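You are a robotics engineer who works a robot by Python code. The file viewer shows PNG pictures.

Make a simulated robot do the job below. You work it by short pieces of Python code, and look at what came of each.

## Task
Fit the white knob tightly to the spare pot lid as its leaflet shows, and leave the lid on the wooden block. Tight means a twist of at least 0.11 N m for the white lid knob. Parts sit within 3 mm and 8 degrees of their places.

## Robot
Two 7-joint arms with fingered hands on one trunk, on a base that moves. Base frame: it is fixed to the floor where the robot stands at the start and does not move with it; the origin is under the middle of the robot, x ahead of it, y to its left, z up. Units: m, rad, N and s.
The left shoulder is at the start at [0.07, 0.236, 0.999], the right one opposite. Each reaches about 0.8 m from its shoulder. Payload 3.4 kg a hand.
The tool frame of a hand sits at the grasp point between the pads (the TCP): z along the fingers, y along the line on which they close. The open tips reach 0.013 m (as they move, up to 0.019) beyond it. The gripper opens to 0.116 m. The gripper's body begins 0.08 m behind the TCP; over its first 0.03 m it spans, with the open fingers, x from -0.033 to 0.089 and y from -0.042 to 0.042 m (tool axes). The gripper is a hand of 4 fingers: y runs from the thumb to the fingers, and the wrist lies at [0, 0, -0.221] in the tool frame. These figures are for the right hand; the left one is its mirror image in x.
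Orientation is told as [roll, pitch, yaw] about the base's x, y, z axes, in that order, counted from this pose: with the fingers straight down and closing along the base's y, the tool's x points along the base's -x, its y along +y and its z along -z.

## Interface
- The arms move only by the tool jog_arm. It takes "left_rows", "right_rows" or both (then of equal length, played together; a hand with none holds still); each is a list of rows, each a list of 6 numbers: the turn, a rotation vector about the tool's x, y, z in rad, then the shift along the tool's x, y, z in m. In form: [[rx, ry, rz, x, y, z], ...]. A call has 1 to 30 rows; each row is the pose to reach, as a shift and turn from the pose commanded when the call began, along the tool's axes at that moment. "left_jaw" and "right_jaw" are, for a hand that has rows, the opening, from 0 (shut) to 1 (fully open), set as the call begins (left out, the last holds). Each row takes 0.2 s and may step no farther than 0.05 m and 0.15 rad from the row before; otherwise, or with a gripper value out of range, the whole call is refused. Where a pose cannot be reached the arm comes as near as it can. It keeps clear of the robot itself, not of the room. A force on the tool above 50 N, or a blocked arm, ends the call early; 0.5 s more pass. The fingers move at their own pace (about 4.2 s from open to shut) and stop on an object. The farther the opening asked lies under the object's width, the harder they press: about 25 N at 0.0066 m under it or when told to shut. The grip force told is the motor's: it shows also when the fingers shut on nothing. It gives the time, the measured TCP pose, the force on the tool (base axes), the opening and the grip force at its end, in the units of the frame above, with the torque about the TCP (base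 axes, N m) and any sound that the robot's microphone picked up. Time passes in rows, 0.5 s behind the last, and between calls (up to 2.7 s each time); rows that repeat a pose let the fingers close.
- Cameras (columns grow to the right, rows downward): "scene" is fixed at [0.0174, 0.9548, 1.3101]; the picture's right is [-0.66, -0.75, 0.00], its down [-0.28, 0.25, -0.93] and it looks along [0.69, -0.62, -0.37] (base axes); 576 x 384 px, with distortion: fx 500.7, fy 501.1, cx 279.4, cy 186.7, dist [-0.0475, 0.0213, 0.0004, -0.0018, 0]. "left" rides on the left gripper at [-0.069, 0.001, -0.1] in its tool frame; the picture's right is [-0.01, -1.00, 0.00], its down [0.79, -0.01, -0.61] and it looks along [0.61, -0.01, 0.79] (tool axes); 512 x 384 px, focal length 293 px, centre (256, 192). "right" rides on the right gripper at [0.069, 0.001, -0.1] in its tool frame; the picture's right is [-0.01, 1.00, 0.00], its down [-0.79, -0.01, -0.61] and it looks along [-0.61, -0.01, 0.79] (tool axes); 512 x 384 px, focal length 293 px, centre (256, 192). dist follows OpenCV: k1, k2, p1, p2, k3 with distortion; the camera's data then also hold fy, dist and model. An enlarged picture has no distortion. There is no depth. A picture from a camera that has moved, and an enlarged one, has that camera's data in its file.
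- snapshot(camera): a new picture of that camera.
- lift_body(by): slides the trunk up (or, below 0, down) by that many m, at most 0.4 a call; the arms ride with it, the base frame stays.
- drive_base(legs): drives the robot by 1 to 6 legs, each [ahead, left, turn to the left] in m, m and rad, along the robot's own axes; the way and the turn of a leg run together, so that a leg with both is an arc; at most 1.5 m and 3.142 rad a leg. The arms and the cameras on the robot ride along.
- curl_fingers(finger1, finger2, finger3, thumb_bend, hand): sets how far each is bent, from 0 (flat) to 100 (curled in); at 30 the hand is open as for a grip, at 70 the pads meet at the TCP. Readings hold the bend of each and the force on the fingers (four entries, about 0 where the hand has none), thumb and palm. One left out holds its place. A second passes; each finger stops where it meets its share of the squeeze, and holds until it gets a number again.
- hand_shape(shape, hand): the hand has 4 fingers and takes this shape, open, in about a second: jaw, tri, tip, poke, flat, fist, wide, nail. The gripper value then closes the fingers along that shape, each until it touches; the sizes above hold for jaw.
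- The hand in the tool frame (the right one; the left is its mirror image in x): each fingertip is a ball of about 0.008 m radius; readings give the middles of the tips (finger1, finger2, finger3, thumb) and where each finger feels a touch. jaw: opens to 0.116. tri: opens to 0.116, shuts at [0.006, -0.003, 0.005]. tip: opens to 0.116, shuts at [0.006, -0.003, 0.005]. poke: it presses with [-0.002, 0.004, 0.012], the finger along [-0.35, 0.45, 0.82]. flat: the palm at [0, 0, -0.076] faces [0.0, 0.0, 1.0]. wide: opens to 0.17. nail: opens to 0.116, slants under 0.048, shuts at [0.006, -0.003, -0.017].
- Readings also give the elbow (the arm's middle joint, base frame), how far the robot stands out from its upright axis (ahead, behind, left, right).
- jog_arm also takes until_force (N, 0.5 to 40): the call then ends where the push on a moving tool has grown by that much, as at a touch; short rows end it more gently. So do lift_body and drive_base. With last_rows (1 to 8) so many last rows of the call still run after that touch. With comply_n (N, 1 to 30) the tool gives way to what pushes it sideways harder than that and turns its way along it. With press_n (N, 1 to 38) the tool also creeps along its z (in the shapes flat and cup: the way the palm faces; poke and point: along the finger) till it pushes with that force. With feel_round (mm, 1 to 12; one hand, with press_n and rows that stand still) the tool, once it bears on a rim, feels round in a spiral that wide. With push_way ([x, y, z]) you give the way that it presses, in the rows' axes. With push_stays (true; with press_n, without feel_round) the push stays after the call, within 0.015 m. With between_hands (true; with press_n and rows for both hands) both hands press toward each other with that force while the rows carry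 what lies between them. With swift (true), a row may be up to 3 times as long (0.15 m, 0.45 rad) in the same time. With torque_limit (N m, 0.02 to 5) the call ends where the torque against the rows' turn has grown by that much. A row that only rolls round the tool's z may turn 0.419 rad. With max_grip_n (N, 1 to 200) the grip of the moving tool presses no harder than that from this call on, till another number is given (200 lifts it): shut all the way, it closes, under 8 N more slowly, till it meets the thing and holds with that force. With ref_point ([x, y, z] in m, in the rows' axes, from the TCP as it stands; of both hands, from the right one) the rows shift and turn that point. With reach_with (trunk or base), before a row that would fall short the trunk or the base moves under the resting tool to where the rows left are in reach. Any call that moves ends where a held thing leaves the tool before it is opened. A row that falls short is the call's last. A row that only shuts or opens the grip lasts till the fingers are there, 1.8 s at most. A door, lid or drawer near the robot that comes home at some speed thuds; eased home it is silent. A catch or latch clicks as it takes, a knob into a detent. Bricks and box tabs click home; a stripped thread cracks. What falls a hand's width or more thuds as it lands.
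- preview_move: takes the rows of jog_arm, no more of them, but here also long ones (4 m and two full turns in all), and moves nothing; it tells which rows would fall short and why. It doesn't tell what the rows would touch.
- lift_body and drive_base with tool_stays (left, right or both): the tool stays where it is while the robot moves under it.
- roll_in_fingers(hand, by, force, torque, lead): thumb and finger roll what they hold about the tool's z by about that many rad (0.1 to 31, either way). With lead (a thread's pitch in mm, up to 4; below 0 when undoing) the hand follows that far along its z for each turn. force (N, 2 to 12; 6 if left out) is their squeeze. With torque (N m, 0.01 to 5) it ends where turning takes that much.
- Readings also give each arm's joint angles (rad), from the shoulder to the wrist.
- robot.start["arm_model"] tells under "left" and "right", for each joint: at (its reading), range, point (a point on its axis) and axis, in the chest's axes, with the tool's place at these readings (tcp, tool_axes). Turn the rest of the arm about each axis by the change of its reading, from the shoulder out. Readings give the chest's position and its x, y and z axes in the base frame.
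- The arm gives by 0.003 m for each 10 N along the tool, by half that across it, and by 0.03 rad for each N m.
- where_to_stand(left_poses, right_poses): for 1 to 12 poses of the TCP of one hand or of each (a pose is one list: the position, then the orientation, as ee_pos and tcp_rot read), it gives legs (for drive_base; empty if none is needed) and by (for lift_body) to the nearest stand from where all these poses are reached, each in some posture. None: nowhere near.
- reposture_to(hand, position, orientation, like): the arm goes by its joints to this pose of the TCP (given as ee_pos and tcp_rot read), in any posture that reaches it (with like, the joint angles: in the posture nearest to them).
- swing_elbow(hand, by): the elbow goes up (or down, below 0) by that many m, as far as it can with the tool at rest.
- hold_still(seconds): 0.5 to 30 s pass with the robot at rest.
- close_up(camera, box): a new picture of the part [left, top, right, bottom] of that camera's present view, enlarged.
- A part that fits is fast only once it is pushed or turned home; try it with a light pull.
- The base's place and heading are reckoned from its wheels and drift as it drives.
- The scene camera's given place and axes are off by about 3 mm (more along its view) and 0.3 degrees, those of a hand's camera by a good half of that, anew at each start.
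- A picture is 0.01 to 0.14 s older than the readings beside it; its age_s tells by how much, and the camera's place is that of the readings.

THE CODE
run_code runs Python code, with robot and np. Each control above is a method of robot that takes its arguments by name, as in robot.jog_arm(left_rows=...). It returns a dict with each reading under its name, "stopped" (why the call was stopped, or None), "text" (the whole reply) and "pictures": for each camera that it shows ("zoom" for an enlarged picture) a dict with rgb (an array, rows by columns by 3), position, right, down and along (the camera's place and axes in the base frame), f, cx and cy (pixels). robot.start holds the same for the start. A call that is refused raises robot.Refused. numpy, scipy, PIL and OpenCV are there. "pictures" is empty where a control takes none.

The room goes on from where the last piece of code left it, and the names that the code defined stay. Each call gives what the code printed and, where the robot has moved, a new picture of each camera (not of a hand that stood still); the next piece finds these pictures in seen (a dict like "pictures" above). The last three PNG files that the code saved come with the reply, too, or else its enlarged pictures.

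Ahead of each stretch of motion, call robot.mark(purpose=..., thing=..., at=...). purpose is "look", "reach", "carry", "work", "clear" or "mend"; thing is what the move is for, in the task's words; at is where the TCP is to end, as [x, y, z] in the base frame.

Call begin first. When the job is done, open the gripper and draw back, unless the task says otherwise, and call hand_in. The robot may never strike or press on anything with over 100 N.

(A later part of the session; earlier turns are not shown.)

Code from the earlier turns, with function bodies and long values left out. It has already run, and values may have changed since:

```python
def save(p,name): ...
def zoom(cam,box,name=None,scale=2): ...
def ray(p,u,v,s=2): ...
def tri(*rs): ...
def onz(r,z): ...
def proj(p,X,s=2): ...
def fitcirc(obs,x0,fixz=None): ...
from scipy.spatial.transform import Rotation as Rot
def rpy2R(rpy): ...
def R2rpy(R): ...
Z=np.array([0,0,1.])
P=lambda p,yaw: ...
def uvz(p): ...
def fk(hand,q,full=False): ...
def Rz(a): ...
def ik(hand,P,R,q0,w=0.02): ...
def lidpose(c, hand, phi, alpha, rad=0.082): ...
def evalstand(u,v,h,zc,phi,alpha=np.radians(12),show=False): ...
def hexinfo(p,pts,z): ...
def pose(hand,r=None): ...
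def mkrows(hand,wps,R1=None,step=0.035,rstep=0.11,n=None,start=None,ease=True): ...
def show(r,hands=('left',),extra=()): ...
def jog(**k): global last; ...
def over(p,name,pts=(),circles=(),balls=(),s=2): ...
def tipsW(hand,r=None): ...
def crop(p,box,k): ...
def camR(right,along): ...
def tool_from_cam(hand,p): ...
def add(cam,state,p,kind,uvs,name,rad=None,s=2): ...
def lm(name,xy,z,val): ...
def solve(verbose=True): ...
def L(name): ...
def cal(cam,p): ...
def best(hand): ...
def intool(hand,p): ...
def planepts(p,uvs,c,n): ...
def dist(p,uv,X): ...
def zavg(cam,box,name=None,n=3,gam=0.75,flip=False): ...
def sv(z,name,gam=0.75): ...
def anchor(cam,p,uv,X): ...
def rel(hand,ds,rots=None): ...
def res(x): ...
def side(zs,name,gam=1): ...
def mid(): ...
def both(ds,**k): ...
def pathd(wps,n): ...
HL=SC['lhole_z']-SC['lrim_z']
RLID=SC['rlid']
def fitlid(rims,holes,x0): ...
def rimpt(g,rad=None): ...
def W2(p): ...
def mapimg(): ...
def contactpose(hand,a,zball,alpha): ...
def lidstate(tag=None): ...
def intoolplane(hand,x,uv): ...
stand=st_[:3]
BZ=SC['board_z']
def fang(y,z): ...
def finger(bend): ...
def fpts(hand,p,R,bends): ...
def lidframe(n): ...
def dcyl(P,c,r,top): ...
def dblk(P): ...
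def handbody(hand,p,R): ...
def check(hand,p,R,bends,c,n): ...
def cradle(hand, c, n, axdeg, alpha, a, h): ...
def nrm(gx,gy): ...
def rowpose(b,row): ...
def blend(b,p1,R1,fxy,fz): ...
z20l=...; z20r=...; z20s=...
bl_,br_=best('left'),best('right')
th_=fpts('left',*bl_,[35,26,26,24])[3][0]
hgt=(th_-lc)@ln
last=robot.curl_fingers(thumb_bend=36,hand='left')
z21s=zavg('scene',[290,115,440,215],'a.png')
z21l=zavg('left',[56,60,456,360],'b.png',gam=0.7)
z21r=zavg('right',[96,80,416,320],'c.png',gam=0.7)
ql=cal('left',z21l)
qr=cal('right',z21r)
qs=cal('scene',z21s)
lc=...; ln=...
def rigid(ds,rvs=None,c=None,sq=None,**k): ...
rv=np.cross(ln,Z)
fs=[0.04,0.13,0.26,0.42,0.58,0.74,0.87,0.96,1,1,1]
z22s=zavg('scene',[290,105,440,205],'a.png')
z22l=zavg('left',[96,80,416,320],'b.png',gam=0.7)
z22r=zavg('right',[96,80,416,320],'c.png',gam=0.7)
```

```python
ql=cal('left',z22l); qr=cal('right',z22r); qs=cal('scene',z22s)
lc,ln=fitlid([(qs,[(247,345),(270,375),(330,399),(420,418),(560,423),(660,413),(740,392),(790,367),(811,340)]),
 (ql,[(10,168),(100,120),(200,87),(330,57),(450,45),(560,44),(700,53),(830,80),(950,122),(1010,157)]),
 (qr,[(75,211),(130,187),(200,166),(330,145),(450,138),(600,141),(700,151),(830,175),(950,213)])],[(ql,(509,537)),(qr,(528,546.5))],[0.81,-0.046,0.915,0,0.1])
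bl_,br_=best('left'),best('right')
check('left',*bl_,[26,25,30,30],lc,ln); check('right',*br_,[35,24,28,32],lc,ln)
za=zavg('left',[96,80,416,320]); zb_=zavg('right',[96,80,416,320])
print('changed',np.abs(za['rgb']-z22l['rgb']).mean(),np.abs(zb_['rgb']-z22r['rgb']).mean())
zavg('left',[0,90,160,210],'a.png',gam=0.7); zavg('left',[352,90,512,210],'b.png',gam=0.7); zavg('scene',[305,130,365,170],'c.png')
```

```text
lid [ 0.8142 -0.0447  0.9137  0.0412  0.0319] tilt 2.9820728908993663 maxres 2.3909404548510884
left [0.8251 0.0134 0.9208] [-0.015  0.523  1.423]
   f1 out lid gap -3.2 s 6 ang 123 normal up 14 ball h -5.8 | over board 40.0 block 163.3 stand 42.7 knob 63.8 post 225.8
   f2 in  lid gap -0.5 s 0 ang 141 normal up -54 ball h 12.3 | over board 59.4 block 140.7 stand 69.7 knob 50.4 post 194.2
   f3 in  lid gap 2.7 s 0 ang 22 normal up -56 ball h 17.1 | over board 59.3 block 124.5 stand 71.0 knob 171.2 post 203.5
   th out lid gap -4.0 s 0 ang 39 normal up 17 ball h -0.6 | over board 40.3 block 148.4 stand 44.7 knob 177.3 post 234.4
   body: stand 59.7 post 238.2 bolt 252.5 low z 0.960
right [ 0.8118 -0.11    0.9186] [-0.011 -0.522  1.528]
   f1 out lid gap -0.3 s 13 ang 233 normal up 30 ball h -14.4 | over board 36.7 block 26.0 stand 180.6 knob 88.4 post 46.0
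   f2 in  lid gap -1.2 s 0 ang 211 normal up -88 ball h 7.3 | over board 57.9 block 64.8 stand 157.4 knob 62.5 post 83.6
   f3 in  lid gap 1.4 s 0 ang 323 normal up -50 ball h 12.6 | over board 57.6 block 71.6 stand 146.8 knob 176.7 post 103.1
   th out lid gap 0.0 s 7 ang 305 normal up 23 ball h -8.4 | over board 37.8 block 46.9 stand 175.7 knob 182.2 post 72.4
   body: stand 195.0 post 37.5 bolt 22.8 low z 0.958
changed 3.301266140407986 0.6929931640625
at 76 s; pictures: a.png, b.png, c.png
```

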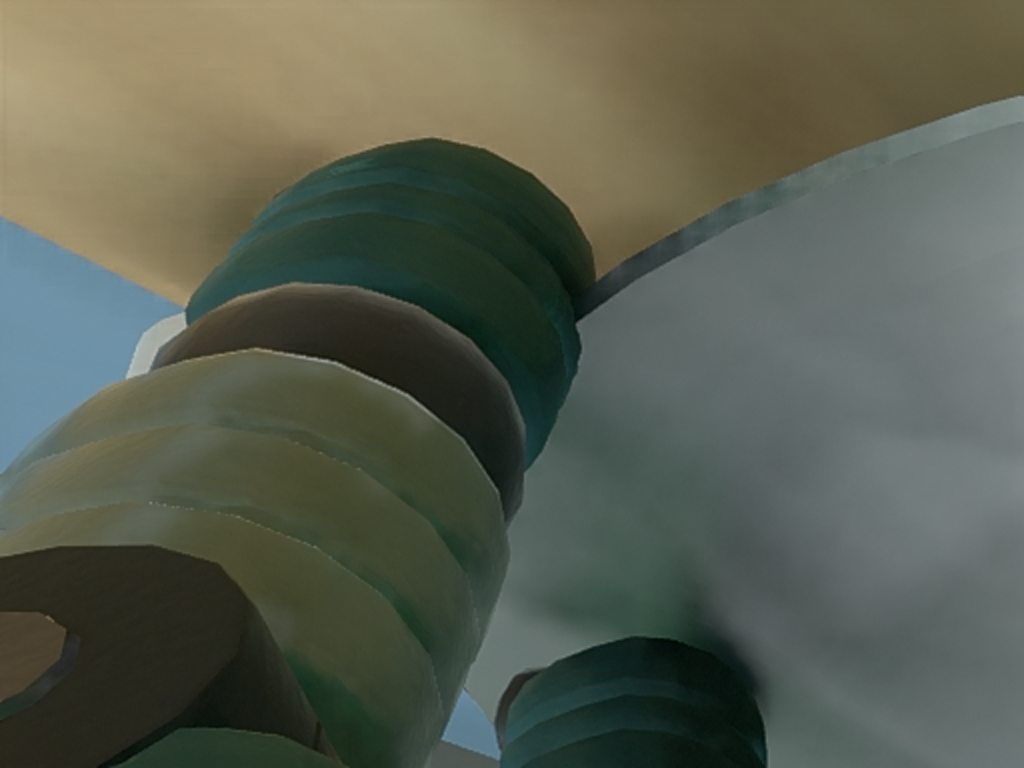

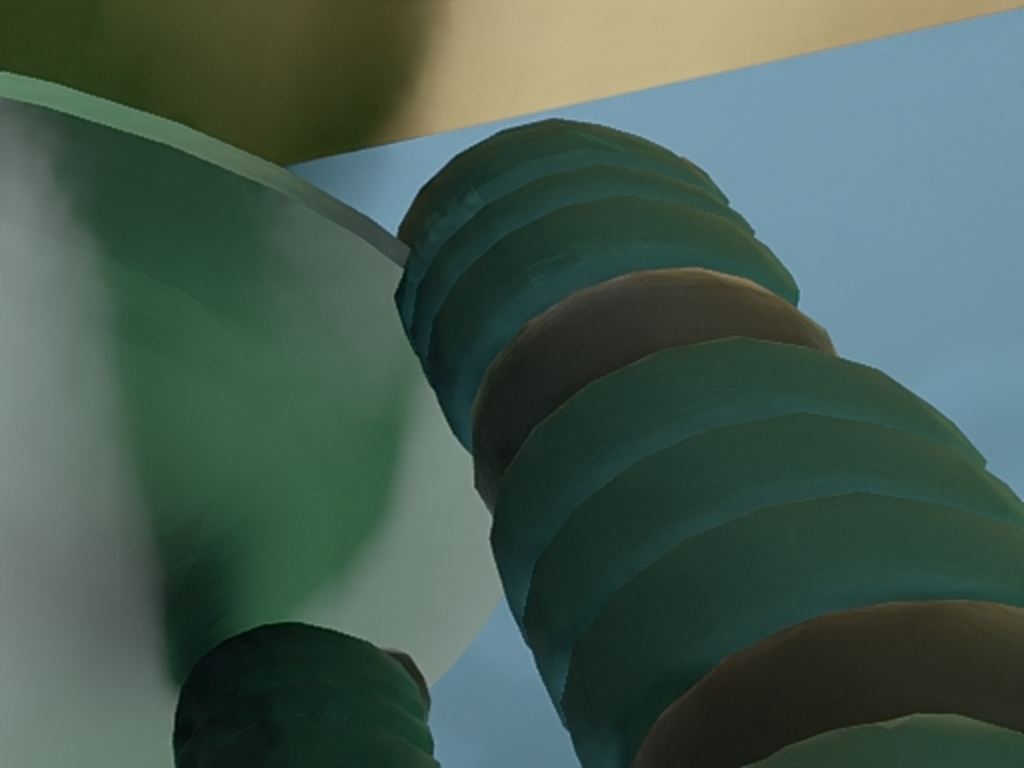

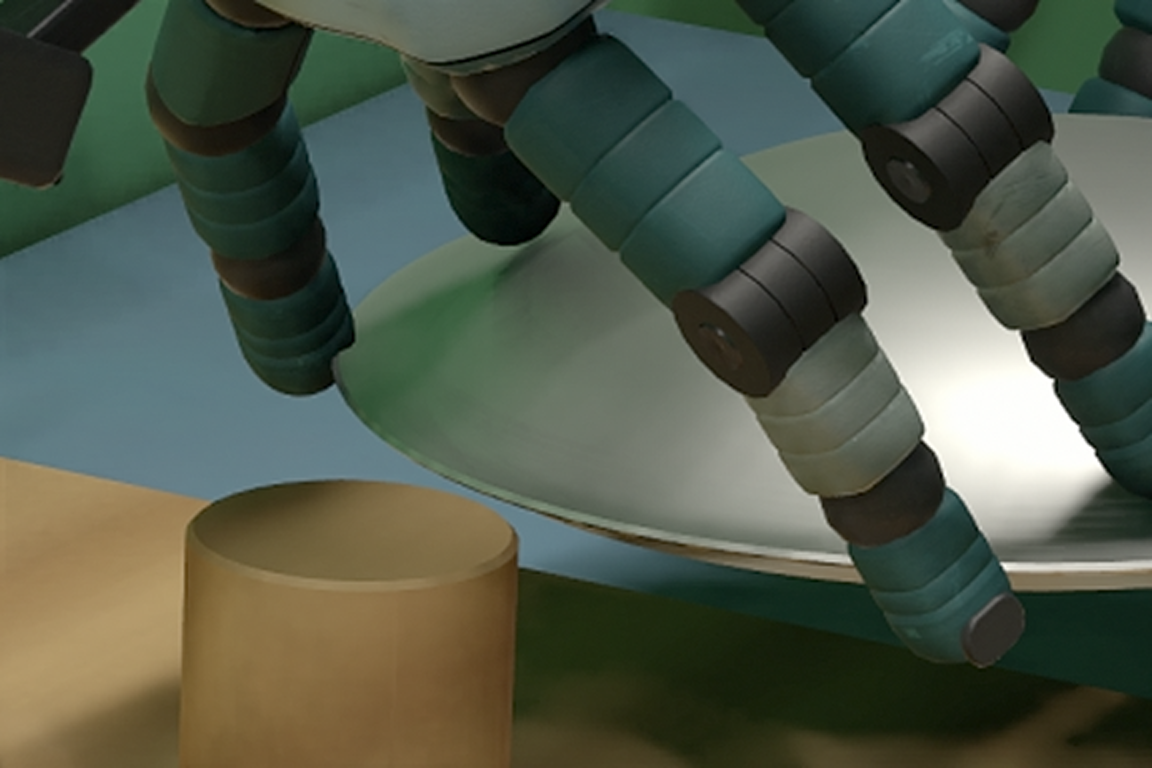

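```python
robot.mark(purpose='mend',thing='spare pot lid',at=[0.812,-0.11,0.894])
rv=np.cross(Z,nrm(-0.008,-0.075))
fs=[0.08,0.25,0.45,0.65,0.83,0.95,1,1,1]
r=rigid([np.array([0,-0.002,-0.029])*f for f in fs],[rv*f for f in fs],c=lc,until_force=10)
z23s=zavg('scene',[290,115,440,215],'a.png')
```

```text
t 76.2 stopped stopped in row 1 (left hand): the held thing left the tool; the commanded pose is now the measured one
left pos [0.8227, 0.0123, 0.9169] rot [-0.012, 0.523, 1.427] F [0.2, 0.2, 0.1] M [-0.01, 0.01, 0.05] gap 0.103 grip 0.1
   tips [[-0.0196, 0.0625, 0.0035], [0.0186, 0.0695, 0.0034], [0.0186, -0.0705, 0.0029], [-0.0191, -0.0549, 0.0056]] ff [0.0, 0.1, 0.1, 0.0, 0.1, 0.1] q [1.534, 0.778, -1.663, 1.382, -1.086, 1.23, 0.342]
right pos [0.8131, -0.1114, 0.9177] rot [-0.014, -0.522, 1.524] F [-0.7, 0.3, -0.7] M [0.01, 0.02, 0.04] gap 0.1016 grip 0.0
   tips [[0.0186, 0.0576, 0.0035], [-0.0191, 0.0678, 0.0044], [-0.019, -0.0708, 0.003], [0.019, -0.0573, 0.0055]] ff [0.1, 0.1, 0.0, 0.0, 0.0, 0.0] q [1.522, 0.422, -1.651, 1.431, -1.33, 1.007, 0.974]
  > left joints allow a turn about the tool's z of: [3.316, -2.967]
  > right joints allow a turn about the tool's z of: [2.094, -3.84]
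  > stopped in row 1 (left hand): the held thing left the tool; the commanded pose is now the measured one
[32.0, 26.0, 25.0, 36.0] [35.0, 28.0, 26.0, 36.0] hands apart [ 0.0096  0.1237 -0.0008]
at 76 s; pictures: scene, right, left, a.png
```

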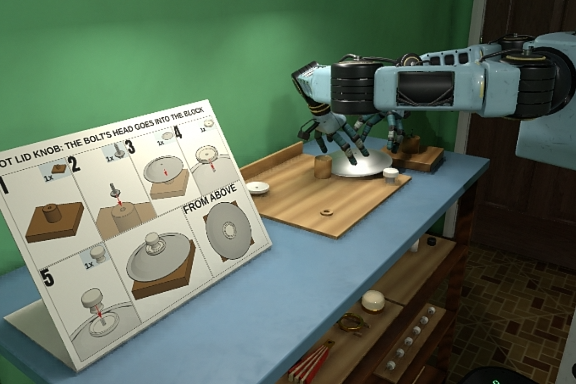

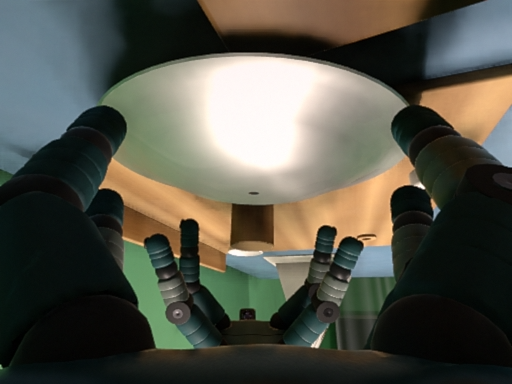

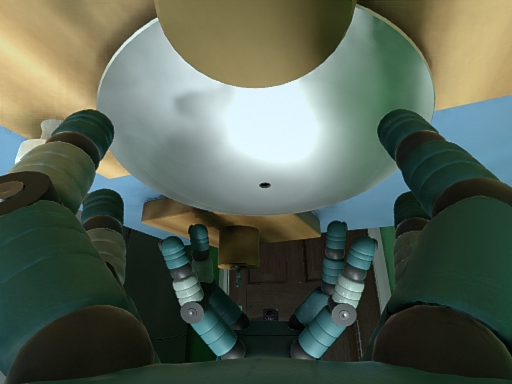

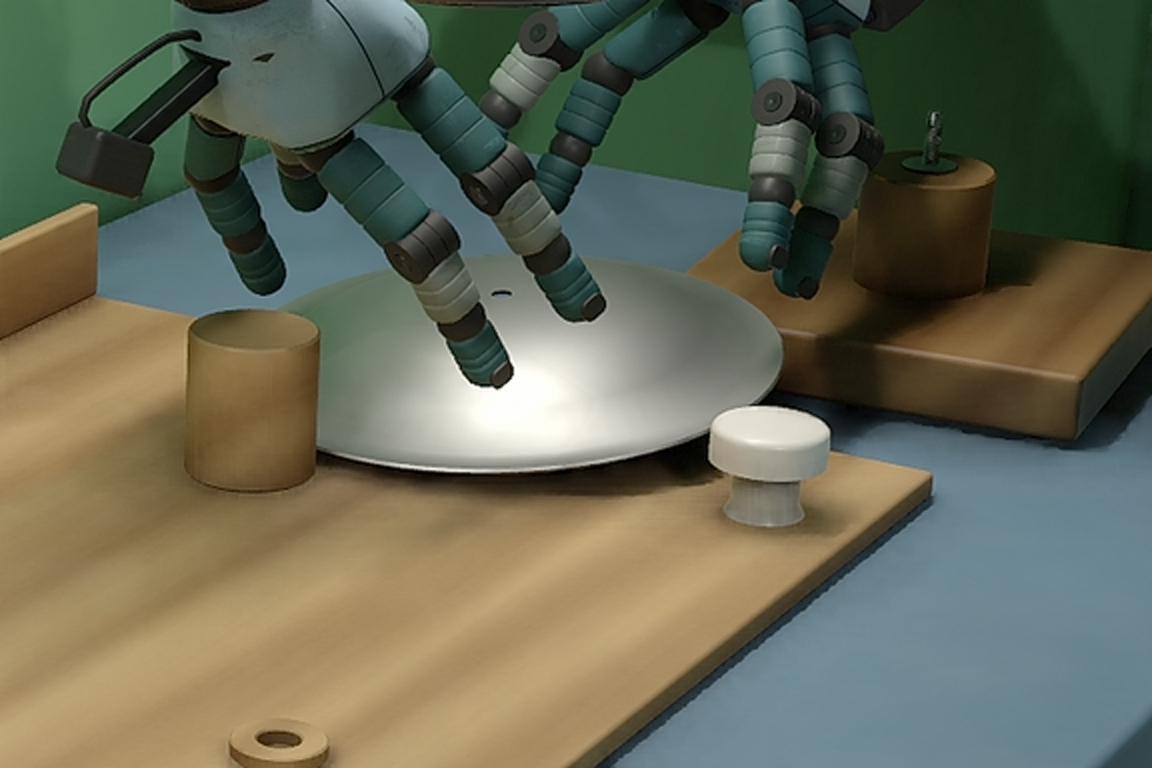

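```python
z23l=zavg('left',[76,0,456,285],'b.png',gam=0.8)
z23r=zavg('right',[86,20,426,275],'c.png',gam=0.8)
```

```text
at 76 s; pictures: b.png, c.png
```

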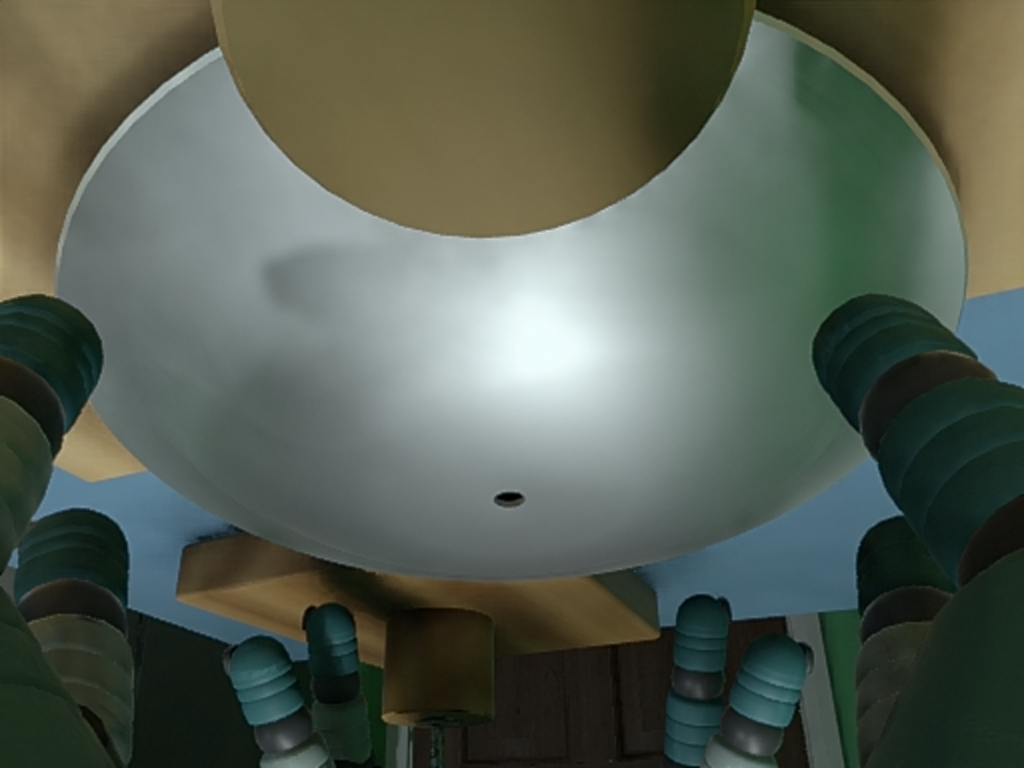

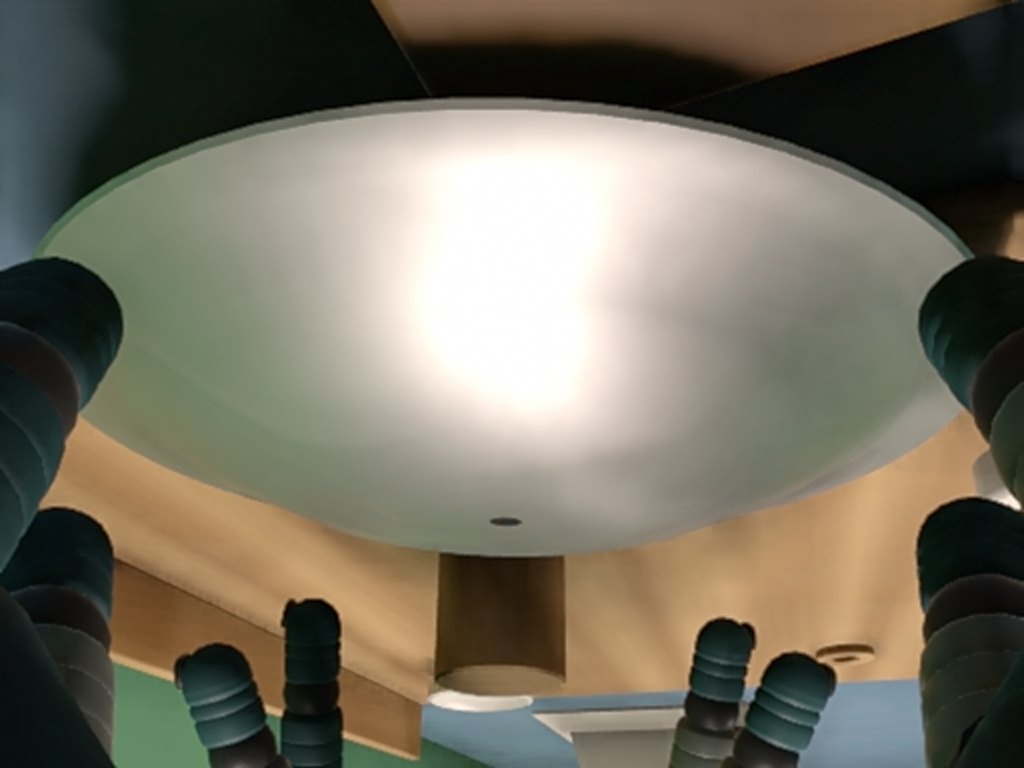

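```python
ql=cal('left',z23l); qr=cal('right',z23r); qs=cal('scene',z23s)
lc,ln=fitlid([(qs,[(320,450),(380,464),(480,471),(560,468),(640,455),(705,434),(765,392),(784,350),(750,302),(690,276)]),
 (ql,[(218,54),(160,93),(100,162),(66,228),(56,285),(100,418),(150,474),(240,531),(400,574),(520,581),(700,549),(800,507),(860,465),(758,15),(820,46),(890,101),(945,174),(966,270)]),
 (qr,[(45,243),(100,193),(200,145),(330,113),(450,103),(600,107),(700,123),(830,165),(940,228)])],[(ql,(509.5,499)),(qr,(506,521.5)),(qs,(501,294))],[0.82,-0.046,0.875,0,0.1])
print('gap stand',np.linalg.norm((stand-lc)[:2])-RLID-0.022,'corner',np.linalg.norm((L('c3')-lc)[:2]),[np.degrees(np.arctan2(*(p-lc)[[1,0]]))%360 for p in (stand,L('c3'),L('sock'))])
JB=34  # jaw 0.9
n1=nrm(-0.113,-0.088); c1=np.array([lc[0]+0.0005,lc[1]+0.0005,BZ+0.0185])
n2=nrm(0,-0.075); c2=np.array([lc[0]+0.002,lc[1],BZ+0.0265])
def reach(hand,p,R):
    Rc=np.array(last['chest axes']).T; pc=Rc.T@(p-np.array(last['chest position']))
    q,e,m=ik(hand,pc,Rc.T@R,np.array(last[hand+'_joint angles'])); print('   ik',np.round(q,2),round(e,4),round(m,2))
for al,ax in((43,270),):
    for a in (0.087,0.078):
        pp=cradle('right',c1,n1,ax,al,a,-0.012); check('right',*pp,[JB]*4,c1,n1); reach('right',*pp)
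    pp=cradle('right',c2,n2,ax,al,0.076,-0.011); check('right',*pp,[JB]*4,c2,n2); reach('right',*pp)
    pp=cradle('left',c2,n2,87,al,0.076,-0.011); check('left',*pp,[JB]*4,c2,n2); reach('left',*pp); check('left',*pp,[JB]*4,c1,n1)
    cF=np.array([*L('tip2')[:2],0.899])
    for hd,a_ in(('right',ax),('left',87)):
        pp=cradle(hd,cF,nrm(0,0),a_,al,0.076,-0.011); check(hd,*pp,[JB]*4,cF,nrm(0,0)); reach(hd,*pp)
```

```text
lid [ 0.8219 -0.0441  0.8748  0.016   0.1073] tilt 6.191314870590838 maxres 2.643437024569897
gap stand 0.0001514378254194662 corner 0.07564455624326752 [np.float64(85.48115691649072), np.float64(268.8830022911463), np.float64(254.0872566474402)]
right [ 0.8233 -0.1194  0.8893] [ 0.142 -0.658  1.479]
   f1 out lid gap 6.7 s 5 ang 236 normal up 37 ball h -12.0 | over board 12.9 block 0.1 stand 186.7 knob 100.7 post 15.5
   f2 in  lid gap 3.3 s 0 ang 225 normal up -51 ball h 13.9 | over board 36.1 block 36.1 stand 157.6 knob 79.4 post 52.8
   f3 in  lid gap 3.3 s 0 ang 315 normal up -51 ball h 13.9 | over board 22.7 block 57.4 stand 153.6 knob 179.4 post 84.7
   th out lid gap 6.7 s 5 ang 304 normal up 37 ball h -12.0 | over board -0.5 block 39.6 stand 181.8 knob 190.1 post 61.0
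   body: stand 201.3 post 14.6 bolt 21.4 low z 0.910
   ik [ 1.43  0.4  -1.67  1.2  -1.04  1.01  0.64] 0.0 0.8
right [ 0.8232 -0.1104  0.8885] [ 0.142 -0.658  1.479]
   f1 out lid gap 0.7 s 10 ang 235 normal up 36 ball h -12.0 | over board 12.1 block 6.3 stand 178.2 knob 93.2 post 22.8
   f2 in  lid gap -0.2 s 0 ang 220 normal up -55 ball h 13.9 | over board 35.4 block 42.3 stand 149.2 knob 72.9 post 59.9
   f3 in  lid gap -0.2 s 0 ang 320 normal up -55 ball h 13.9 | over board 21.9 block 60.0 stand 145.0 knob 176.1 post 89.5
   th out lid gap 0.7 s 10 ang 305 normal up 36 ball h -12.0 | over board -1.3 block 41.1 stand 173.1 knob 185.7 post 64.6
   body: stand 192.5 post 15.8 bolt 25.7 low z 0.910
   ik [ 1.43  0.37 -1.66  1.18 -1.04  1.01  0.65] 0.0 0.77
right [ 0.8239 -0.109   0.8966] [ 0.    -0.676  1.571]
   f1 out lid gap -1.2 s 10 ang 234 normal up 38 ball h -11.0 | over board 13.2 block 7.5 stand 176.3 knob 93.3 post 23.9
   f2 in  lid gap -0.0 s 0 ang 219 normal up -56 ball h 14.9 | over board 37.0 block 44.3 stand 148.5 knob 71.9 post 61.1
   f3 in  lid gap -0.0 s 0 ang 321 normal up -56 ball h 14.9 | over board 37.0 block 65.2 stand 143.5 knob 176.0 post 90.0
   th out lid gap -1.2 s 10 ang 306 normal up 38 ball h -11.0 | over board 13.2 block 47.5 stand 171.9 knob 187.3 post 64.2
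   body: stand 194.9 post 14.0 bolt 24.7 low z 0.918
   ik [ 1.4   0.43 -1.61  1.31 -1.19  0.93  0.7 ] 0.0 0.83
left [0.8273 0.0216 0.8868] [-0.006  0.825  1.514]
   f1 out lid gap -1.2 s 10 ang 123 normal up 38 ball h -11.0 | over board 1.6 block 153.5 stand 9.3 knob 67.1 post 221.4
   f2 in  lid gap -0.0 s 0 ang 138 normal up -56 ball h 14.9 | over board 29.5 block 131.1 stand 30.9 knob 52.9 post 195.7
   f3 in  lid gap -0.0 s 0 ang 36 normal up -56 ball h 14.9 | over board 30.0 block 129.8 stand 29.7 knob 168.1 post 217.3
   th out lid gap -1.2 s 10 ang 51 normal up 38 ball h -11.0 | over board 2.1 block 151.9 stand 7.4 knob 174.4 post 241.0
   body: stand 5.7 post 256.6 bolt 275.4 low z 0.890
   ik [ 1.33  0.83 -1.58  1.24 -0.81  1.14  0.07] 0.0 0.87
left [0.8273 0.0216 0.8868] [-0.006  0.825  1.514]
   f1 out lid gap -4.3 s 8 ang 123 normal up 45 ball h -8.2 | over board 1.6 block 153.5 stand 9.3 knob 67.1 post 221.4
   f2 in  lid gap 1.6 s 0 ang 139 normal up -56 ball h 17.1 | over board 29.5 block 131.1 stand 30.9 knob 52.9 post 195.7
   f3 in  lid gap 12.2 s 0 ang 35 normal up -61 ball h 30.4 | over board 30.0 block 129.8 stand 29.7 knob 168.1 post 217.3
   th out lid gap -3.0 s 0 ang 47 normal up -84 ball h 5.2 | over board 2.1 block 151.9 stand 7.4 knob 174.4 post 241.0
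   body: stand 5.7 post 256.6 bolt 275.4 low z 0.890
right [ 0.7718 -0.2856  0.9046] [-0.    -0.75   1.571]
   f1 out lid gap -1.2 s 10 ang 234 normal up 38 ball h -11.0 | over board 20.4 block 3.7 stand 359.1 knob 246.5 post 65.4
   f2 in  lid gap -0.0 s 0 ang 219 normal up -56 ball h 14.9 | over board 46.3 block 29.5 stand 332.8 knob 219.8 post 45.5
   f3 in  lid gap -0.0 s 0 ang 321 normal up -56 ball h 14.9 | over board 46.3 block 29.5 stand 312.6 knob 255.6 post 45.4
   th out lid gap -1.2 s 10 ang 306 normal up 38 ball h -11.0 | over board 20.4 block 8.5 stand 340.3 knob 279.1 post 65.3
   body: stand 373.2 post 93.6 bolt 98.9 low z 0.917
   ik [ 1.43  1.03 -1.68  1.68 -0.96  0.97  0.37] 0.0 0.83
left [ 0.7752 -0.1547  0.9046] [0.    0.75  1.518]
   f1 out lid gap -1.2 s 10 ang 123 normal up 38 ball h -11.0 | over board 20.4 block 8.9 stand 152.0 knob 65.6 post 64.5
   f2 in  lid gap -0.0 s 0 ang 138 normal up -56 ball h 14.9 | over board 46.3 block 29.5 stand 184.0 knob 101.0 post 44.7
   f3 in  lid gap -0.0 s 0 ang 36 normal up -56 ball h 14.9 | over board 46.3 block 29.5 stand 171.1 knob 142.1 post 44.7
   th out lid gap -1.2 s 10 ang 51 normal up 38 ball h -11.0 | over board 20.4 block 4.2 stand 136.7 knob 116.7 post 64.4
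   body: stand 70.5 post 92.7 bolt 98.9 low z 0.917
   ik [ 1.43  0.6  -1.67  1.57 -1.11  0.84  0.66] 0.0 0.9
at 76 s; pictures: none, as the robot has not moved
```

```python
JB=33; AXR,AXL,ALP=269,84,42
oR=np.array([np.cos(np.radians(AXR)),np.sin(np.radians(AXR)),0]); oL=np.array([np.cos(np.radians(AXL)),np.sin(np.radians(AXL)),0])
c2=np.array([lc[0]+0.001,lc[1]-0.001,BZ+0.0265])
pR1,RR1=cradle('right',c1,n1,AXR,ALP,0.0855,-0.012)
pL1,RL1=cradle('left',c2,n2,AXL,ALP,0.0885,-0.011)
bl_,br_=best('left'),best('right')
check('right',pR1+Z*0.004,RR1,[JB]*4,lc,ln); check('left',pL1,RL1,[JB]*4,lc,ln)
rowsL=mkrows('left',[pL1+Z*0.016],RL1,n=6,start=bl_); rowsR=mkrows('right',[pR1+Z*0.022],RR1,n=6,start=br_)
robot.mark(purpose='mend',thing='spare pot lid',at=[float(x) for x in pR1])
last=robot.hand_shape(shape='jaw',hand='right'); last=robot.hand_shape(shape='jaw',hand='left')
r=jog(left_rows=rowsL,right_rows=rowsR,left_jaw=0.925,right_jaw=0.925); print(last['left_shape'],last['right_shape'],last['left_bend'],last['right_bend'])
z24s=zavg('scene',[290,105,440,205],'a.png')
```

```text
right [ 0.822  -0.1176  0.8931] [ 0.138 -0.639  1.466]
   f1 out lid gap 1.3 s 0 ang 233 normal up 5 ball h -0.3 | over board 17.0 block 5.4 stand 185.2 knob 97.0 post 20.0
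   f2 in  lid gap 12.2 s 0 ang 223 normal up -56 ball h 25.5 | over board 39.7 block 41.2 stand 155.7 knob 76.1 post 57.8
   f3 in  lid gap 3.7 s 0 ang 317 normal up -51 ball h 13.7 | over board 26.1 block 58.8 stand 152.9 knob 179.4 post 86.6
   th out lid gap 6.0 s 5 ang 304 normal up 40 ball h -12.1 | over board 3.4 block 40.0 stand 181.4 knob 189.8 post 61.0
   body: stand 199.6 post 15.0 bolt 24.2 low z 0.916
left [0.831  0.0324 0.8857] [-0.011  0.807  1.458]
   f1 out lid gap 1.4 s 0 ang 119 normal up -10 ball h 2.3 | over board 0.5 block 166.2 stand 8.8 knob 78.7 post 235.8
   f2 in  lid gap 13.5 s 0 ang 130 normal up -57 ball h 26.8 | over board 27.9 block 143.5 stand 25.4 knob 60.6 post 209.7
   f3 in  lid gap 15.5 s 0 ang 37 normal up -56 ball h 28.3 | over board 28.9 block 138.0 stand 30.3 knob 173.1 post 225.7
   th out lid gap 3.1 s 0 ang 48 normal up -17 ball h 3.8 | over board 1.4 block 161.3 stand 15.3 knob 181.7 post 250.4
   body: stand 13.5 post 268.0 bolt 287.1 low z 0.891
t 80.5 stopped None
left pos [0.8291, 0.0325, 0.9022] rot [-0.011, 0.803, 1.462] F [0.4, -1.1, -0.2] M [-0.01, 0.02, 0.0] gap 0.1081 grip 0.0
   tips [[-0.0199, 0.0613, 0.0053], [0.0193, 0.0616, 0.0048], [0.0183, -0.061, 0.0048], [-0.0177, -0.061, 0.0052]] ff [0.0, 0.1, 0.0, 0.0, 0.1, 0.0] q [1.351, 0.829, -1.545, 1.223, -0.848, 1.23, 0.066]
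right pos [0.8223, -0.1165, 0.9124] rot [0.14, -0.64, 1.464] F [-0.1, -0.7, -1.0] M [-0.01, 0.02, -0.03] gap 0.1067 grip 0.0
   tips [[0.0189, 0.0618, 0.0047], [-0.0194, 0.0619, 0.0052], [-0.0193, -0.0613, 0.0048], [0.0193, -0.0613, 0.0034]] ff [0.1, 0.0, 0.0, 0.1, 0.0, 0.0] q [1.415, 0.421, -1.555, 1.269, -1.155, 1.072, 0.756]
  > left joints allow a turn about the tool's z of: [3.142, -3.316]
  > right joints allow a turn about the tool's z of: [2.793, -3.665]
jaw jaw [33.0, 33.0, 33.0, 33.0] [33.0, 33.0, 33.0, 34.0]
at 80 s; pictures: scene, right, left, a.png
```

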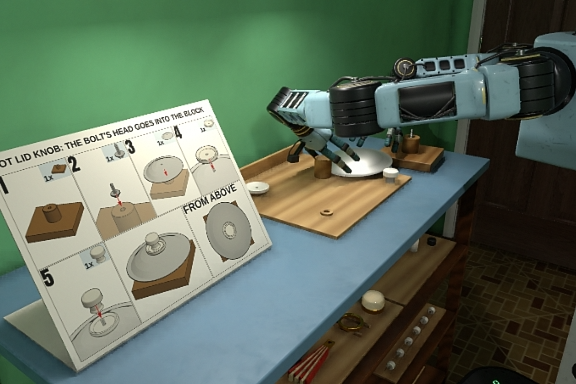

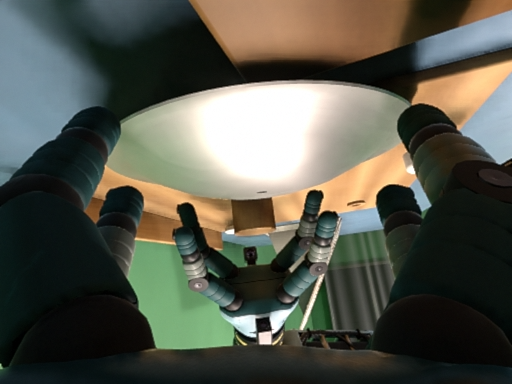

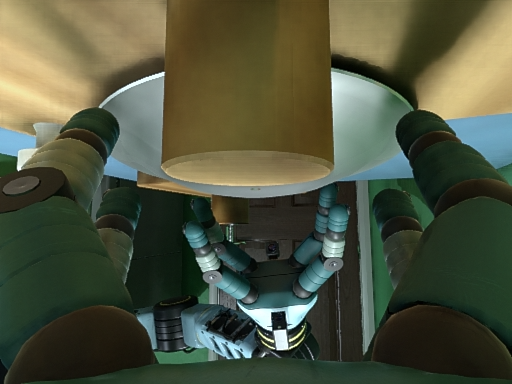

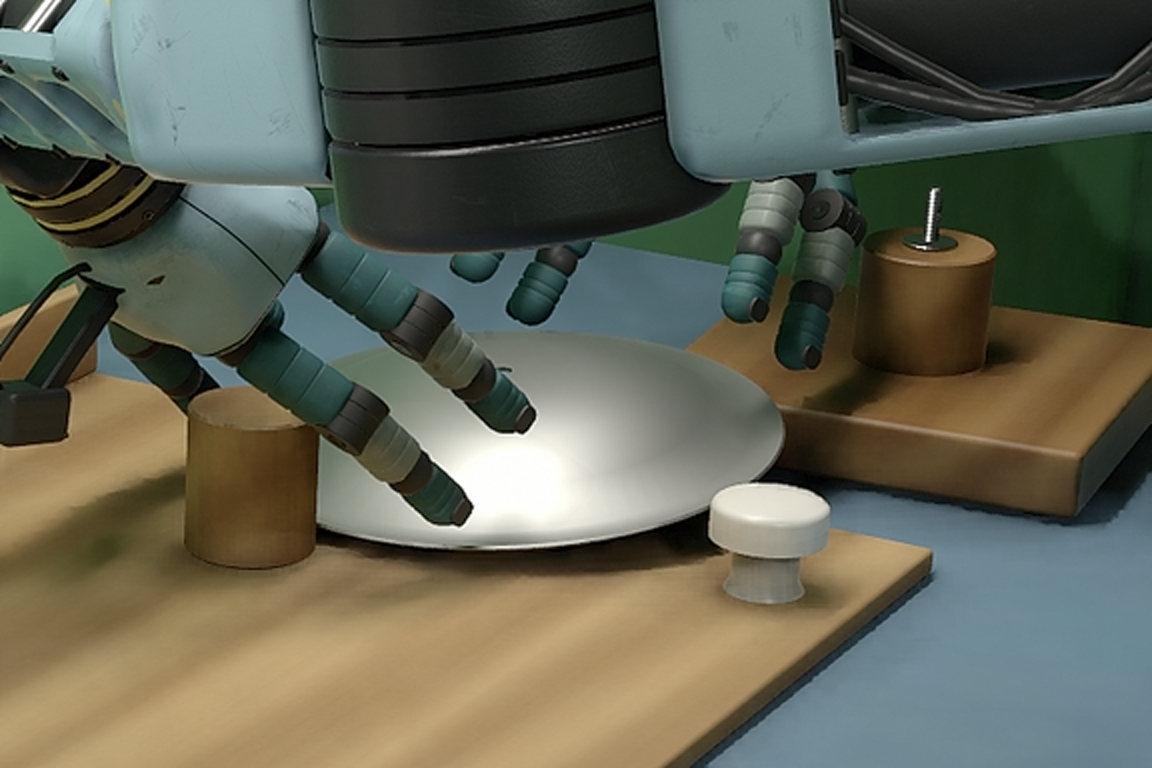

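```python
bl_,br_=best('left'),best('right')
pR2,_=cradle('right',c1,n1,AXR,ALP,0.077,-0.0125)
check('right',pR2,RR1,[JB]*4,c1,n1)
rowsL=mkrows('left',[pL1+Z*0.001],RL1,n=7,start=bl_); rowsL+=[rowsL[-1]]*4
rowsR=mkrows('right',[pR1+Z*0.010,pR1+Z*0.001,(pR1+pR2)/2-Z*0.001,pR2],RR1,n=11,start=br_)
r=jog(left_rows=rowsL,right_rows=rowsR,until_force=7)
z25s=zavg('scene',[290,115,440,215],'a.png')
z25l=zavg('left',[76,60,456,345],'b.png',gam=0.7)
z25r=zavg('right',[96,60,416,300],'c.png',gam=0.7)
```

```text
right [ 0.822  -0.1092  0.8879] [ 0.138 -0.639  1.466]
   f1 out lid gap 0.7 s 11 ang 233 normal up 34 ball h -12.5 | over board 11.8 block 8.3 stand 177.3 knob 89.9 post 24.7
   f2 in  lid gap -0.9 s 0 ang 217 normal up -56 ball h 12.9 | over board 34.4 block 44.0 stand 147.9 knob 69.3 post 62.0
   f3 in  lid gap -0.9 s 0 ang 321 normal up -56 ball h 12.9 | over board 20.8 block 60.0 stand 144.9 knob 176.4 post 89.5
   th out lid gap 0.7 s 11 ang 305 normal up 34 ball h -12.5 | over board -1.8 block 40.1 stand 173.2 knob 185.8 post 63.5
   body: stand 190.0 post 12.3 bolt 27.1 low z 0.911
t 83.2 stopped None
left pos [0.8291, 0.0306, 0.8866] rot [-0.01, 0.803, 1.459] F [-0.6, 0.7, -0.5] M [0.01, -0.02, 0.03] gap 0.1081 grip 0.1
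   tips [[-0.0199, 0.0613, 0.0053], [0.0193, 0.0616, 0.0048], [0.0183, -0.061, 0.0048], [-0.0177, -0.061, 0.0052]] ff [0.0, 0.1, 0.0, 0.0, 0.1, 0.0] q [1.319, 0.812, -1.546, 1.196, -0.85, 1.215, 0.035]
right pos [0.822, -0.1102, 0.8861] rot [0.138, -0.64, 1.464] F [-0.6, -1.8, -0.1] M [-0.02, -0.06, 0.08] gap 0.1067 grip 0.0
   tips [[0.0193, 0.063, 0.0044], [-0.0194, 0.0619, 0.0052], [-0.0186, -0.0615, 0.0039], [0.0193, -0.0613, 0.0034]] ff [1.9, 0.0, 0.5, 0.0, 0.0, 0.0] q [1.375, 0.386, -1.567, 1.229, -1.169, 1.04, 0.73]
  > right_touch: [[0.0126, 0.0588, 0.0006], -, [-0.0158, -0.0586, 0.0113], -]
  > left joints allow a turn about the tool's z of: [3.142, -3.316]
  > right joints allow a turn about the tool's z of: [2.793, -3.665]
at 83 s; pictures: scene, right, left, a.png, b.png, c.png
```

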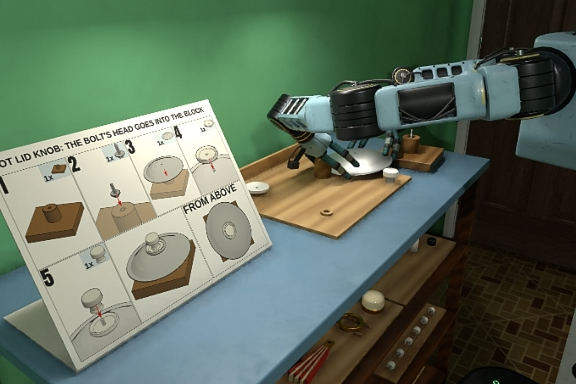

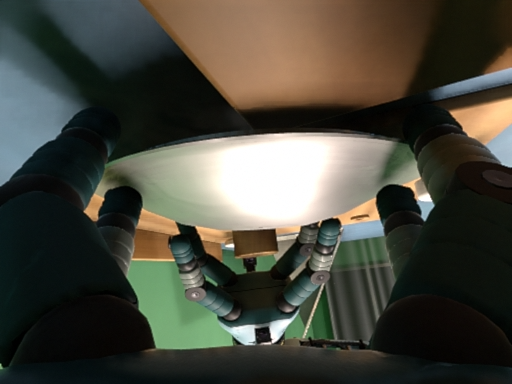

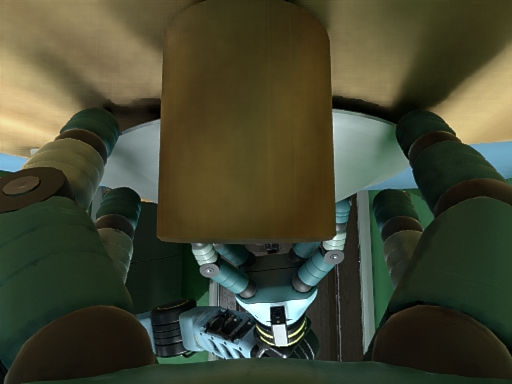

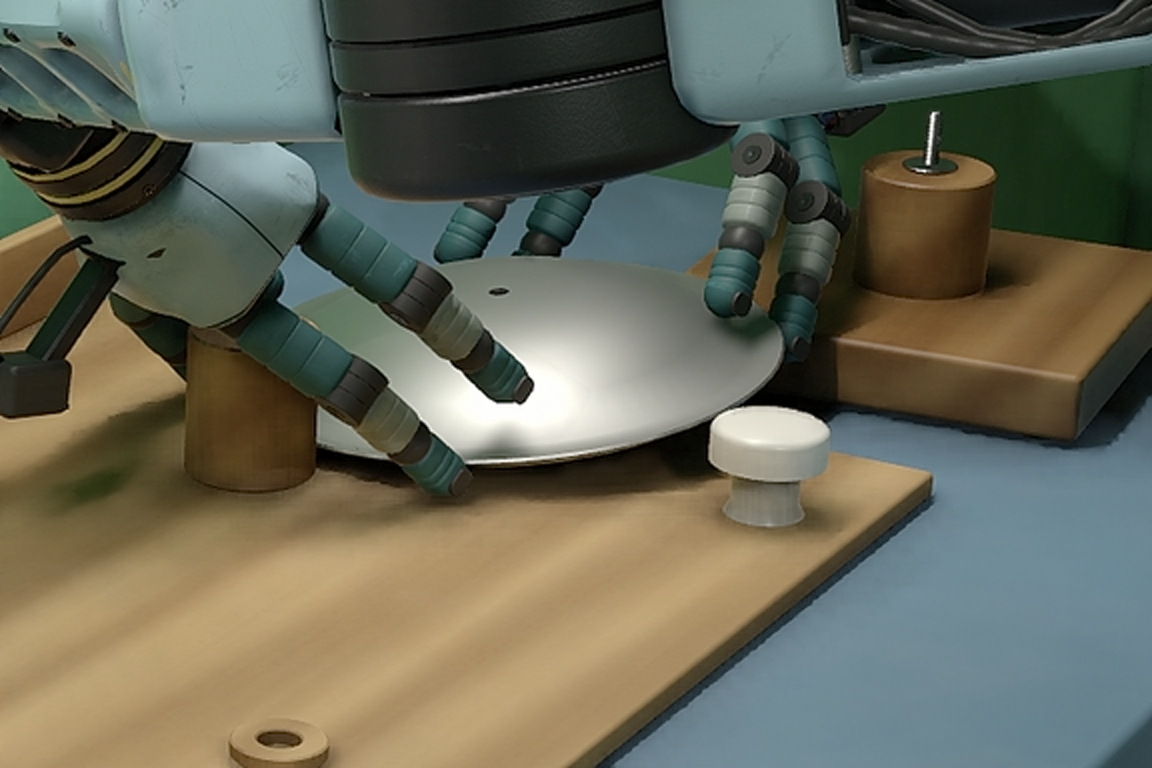

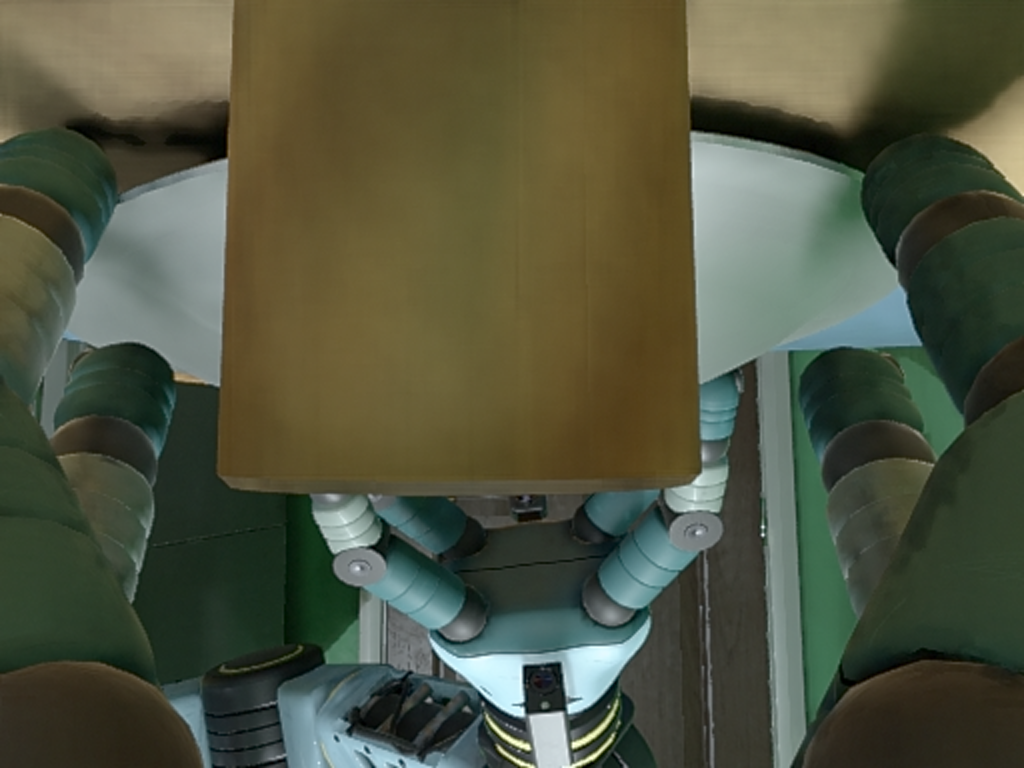

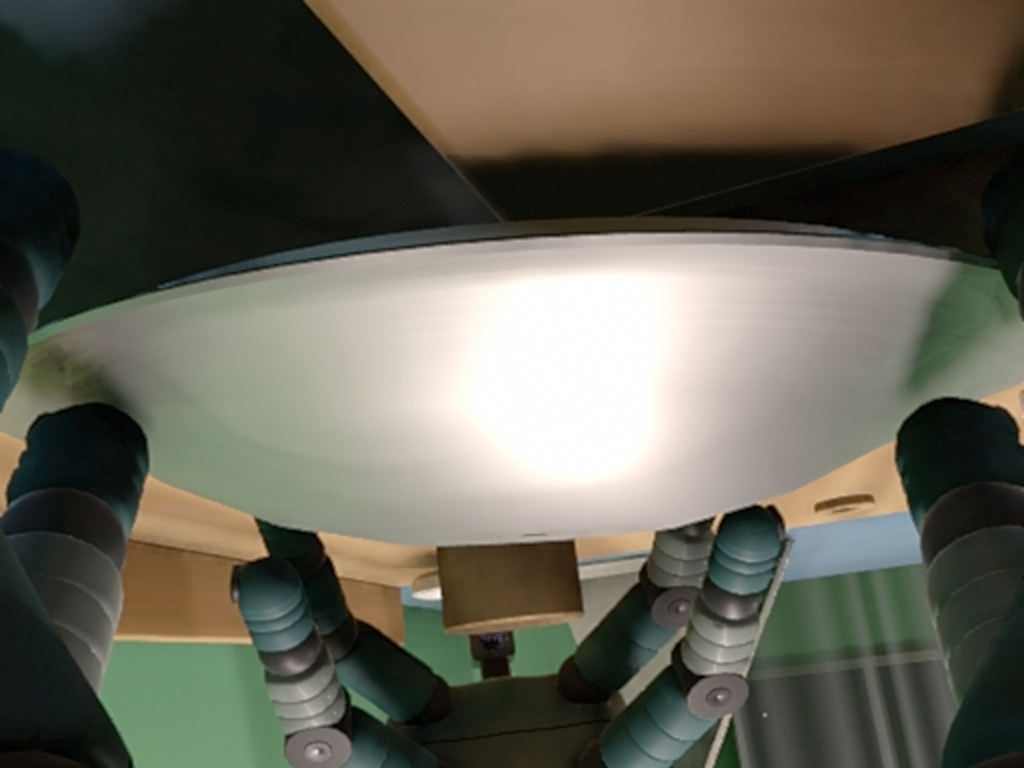

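```python
ql=cal('left',z25l); qr=cal('right',z25r); qs=cal('scene',z25s)
lc,ln=fitlid([(qs,[(320,447),(380,459),(480,463),(560,457),(640,442),(705,420),(765,380),(784,343)]),
 (ql,[(125,197),(170,179),(225,162),(695,135),(760,145),(820,162),(860,177)]),
 (qr,[(45,329),(100,309),(200,281),(330,256),(450,241),(600,232),(700,231),(830,237),(950,253)])],[(qr,(535,535)),(qs,(499,291))],[0.82,-0.046,0.875,0,0.1])
bl_,br_=best('left'),best('right')
for g in (48,120,233,305): print(g,(rimpt(np.radians(g))[2]-BZ)*1000)
check('left',*bl_,[JB]*4,lc,ln); check('right',*br_,[JB]*4,lc,ln)
```

```text
lid [ 0.8206 -0.0422  0.8754  0.0674  0.0984] tilt 6.802302532562565 maxres 1.9253837940524932
48 4.51787765813938
120 10.882720577622408
233 27.275296982521844
305 19.90194999582007
left [0.8302 0.0315 0.8858] [-0.011  0.804  1.459]
   f1 out lid gap -1.1 s 0 ang 119 normal up 21 ball h -1.9 | over board 0.6 block 165.6 stand 9.1 knob 77.4 post 234.9
   f2 in  lid gap 9.2 s 0 ang 132 normal up -57 ball h 22.5 | over board 27.9 block 142.8 stand 26.2 knob 59.4 post 208.7
   f3 in  lid gap 16.1 s 0 ang 36 normal up -57 ball h 30.5 | over board 28.9 block 136.9 stand 30.1 knob 172.1 post 224.6
   th out lid gap 2.6 s 0 ang 47 normal up -32 ball h 6.1 | over board 1.5 block 160.2 stand 14.3 knob 180.7 post 249.4
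   body: stand 13.0 post 266.8 bolt 285.8 low z 0.891
right [ 0.8215 -0.1094  0.8873] [ 0.138 -0.64   1.467]
   f1 out lid gap -0.7 s 6 ang 233 normal up 39 ball h -8.5 | over board 11.2 block 7.9 stand 177.7 knob 89.9 post 23.9
   f2 in  lid gap 2.7 s 0 ang 219 normal up -55 ball h 17.2 | over board 33.9 block 43.5 stand 148.4 knob 69.1 post 61.3
   f3 in  lid gap -0.5 s 0 ang 320 normal up -50 ball h 11.7 | over board 20.3 block 59.2 stand 144.9 knob 176.0 post 88.7
   th out lid gap 3.1 s 11 ang 305 normal up 35 ball h -14.0 | over board -2.4 block 39.2 stand 173.2 knob 185.4 post 62.8
   body: stand 190.2 post 11.9 bolt 26.2 low z 0.910
at 83 s; pictures: none, as the robot has not moved
```

```python
fs=(0.3,0.65,1,1)
r=jog(right_rows=rel('right',[np.array([-0.0015,0,-0.0005])*f for f in fs],[-oR*0.03*f for f in fs]))
z26s=zavg('scene',[290,115,440,215],'a.png')
z26l=zavg('left',[76,60,456,345],'b.png',gam=0.7)
z26r=zavg('right',[96,60,416,300],'c.png',gam=0.7)
```

```text
t 84.6 stopped None
right pos [0.8208, -0.1099, 0.8869] rot [0.165, -0.64, 1.45] F [0.8, -2.0, 1.2] M [0.01, -0.12, 0.01] gap 0.1066 grip 0.1
   tips [[0.0187, 0.0621, 0.0049], [-0.0194, 0.0619, 0.0052], [-0.0192, -0.063, 0.0045], [0.0193, -0.0613, 0.0034]] ff [1.7, 0.0, 1.9, 0.0, 0.0, 0.1] q [1.372, 0.375, -1.562, 1.204, -1.152, 1.063, 0.719]
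  > right_touch: [[0.0132, 0.0568, 0.0014], -, [-0.0164, -0.0602, 0.0107], -]
  > right joints allow a turn about the tool's z of: [2.793, -3.665]
at 85 s; pictures: scene, a.png, b.png, c.png
```

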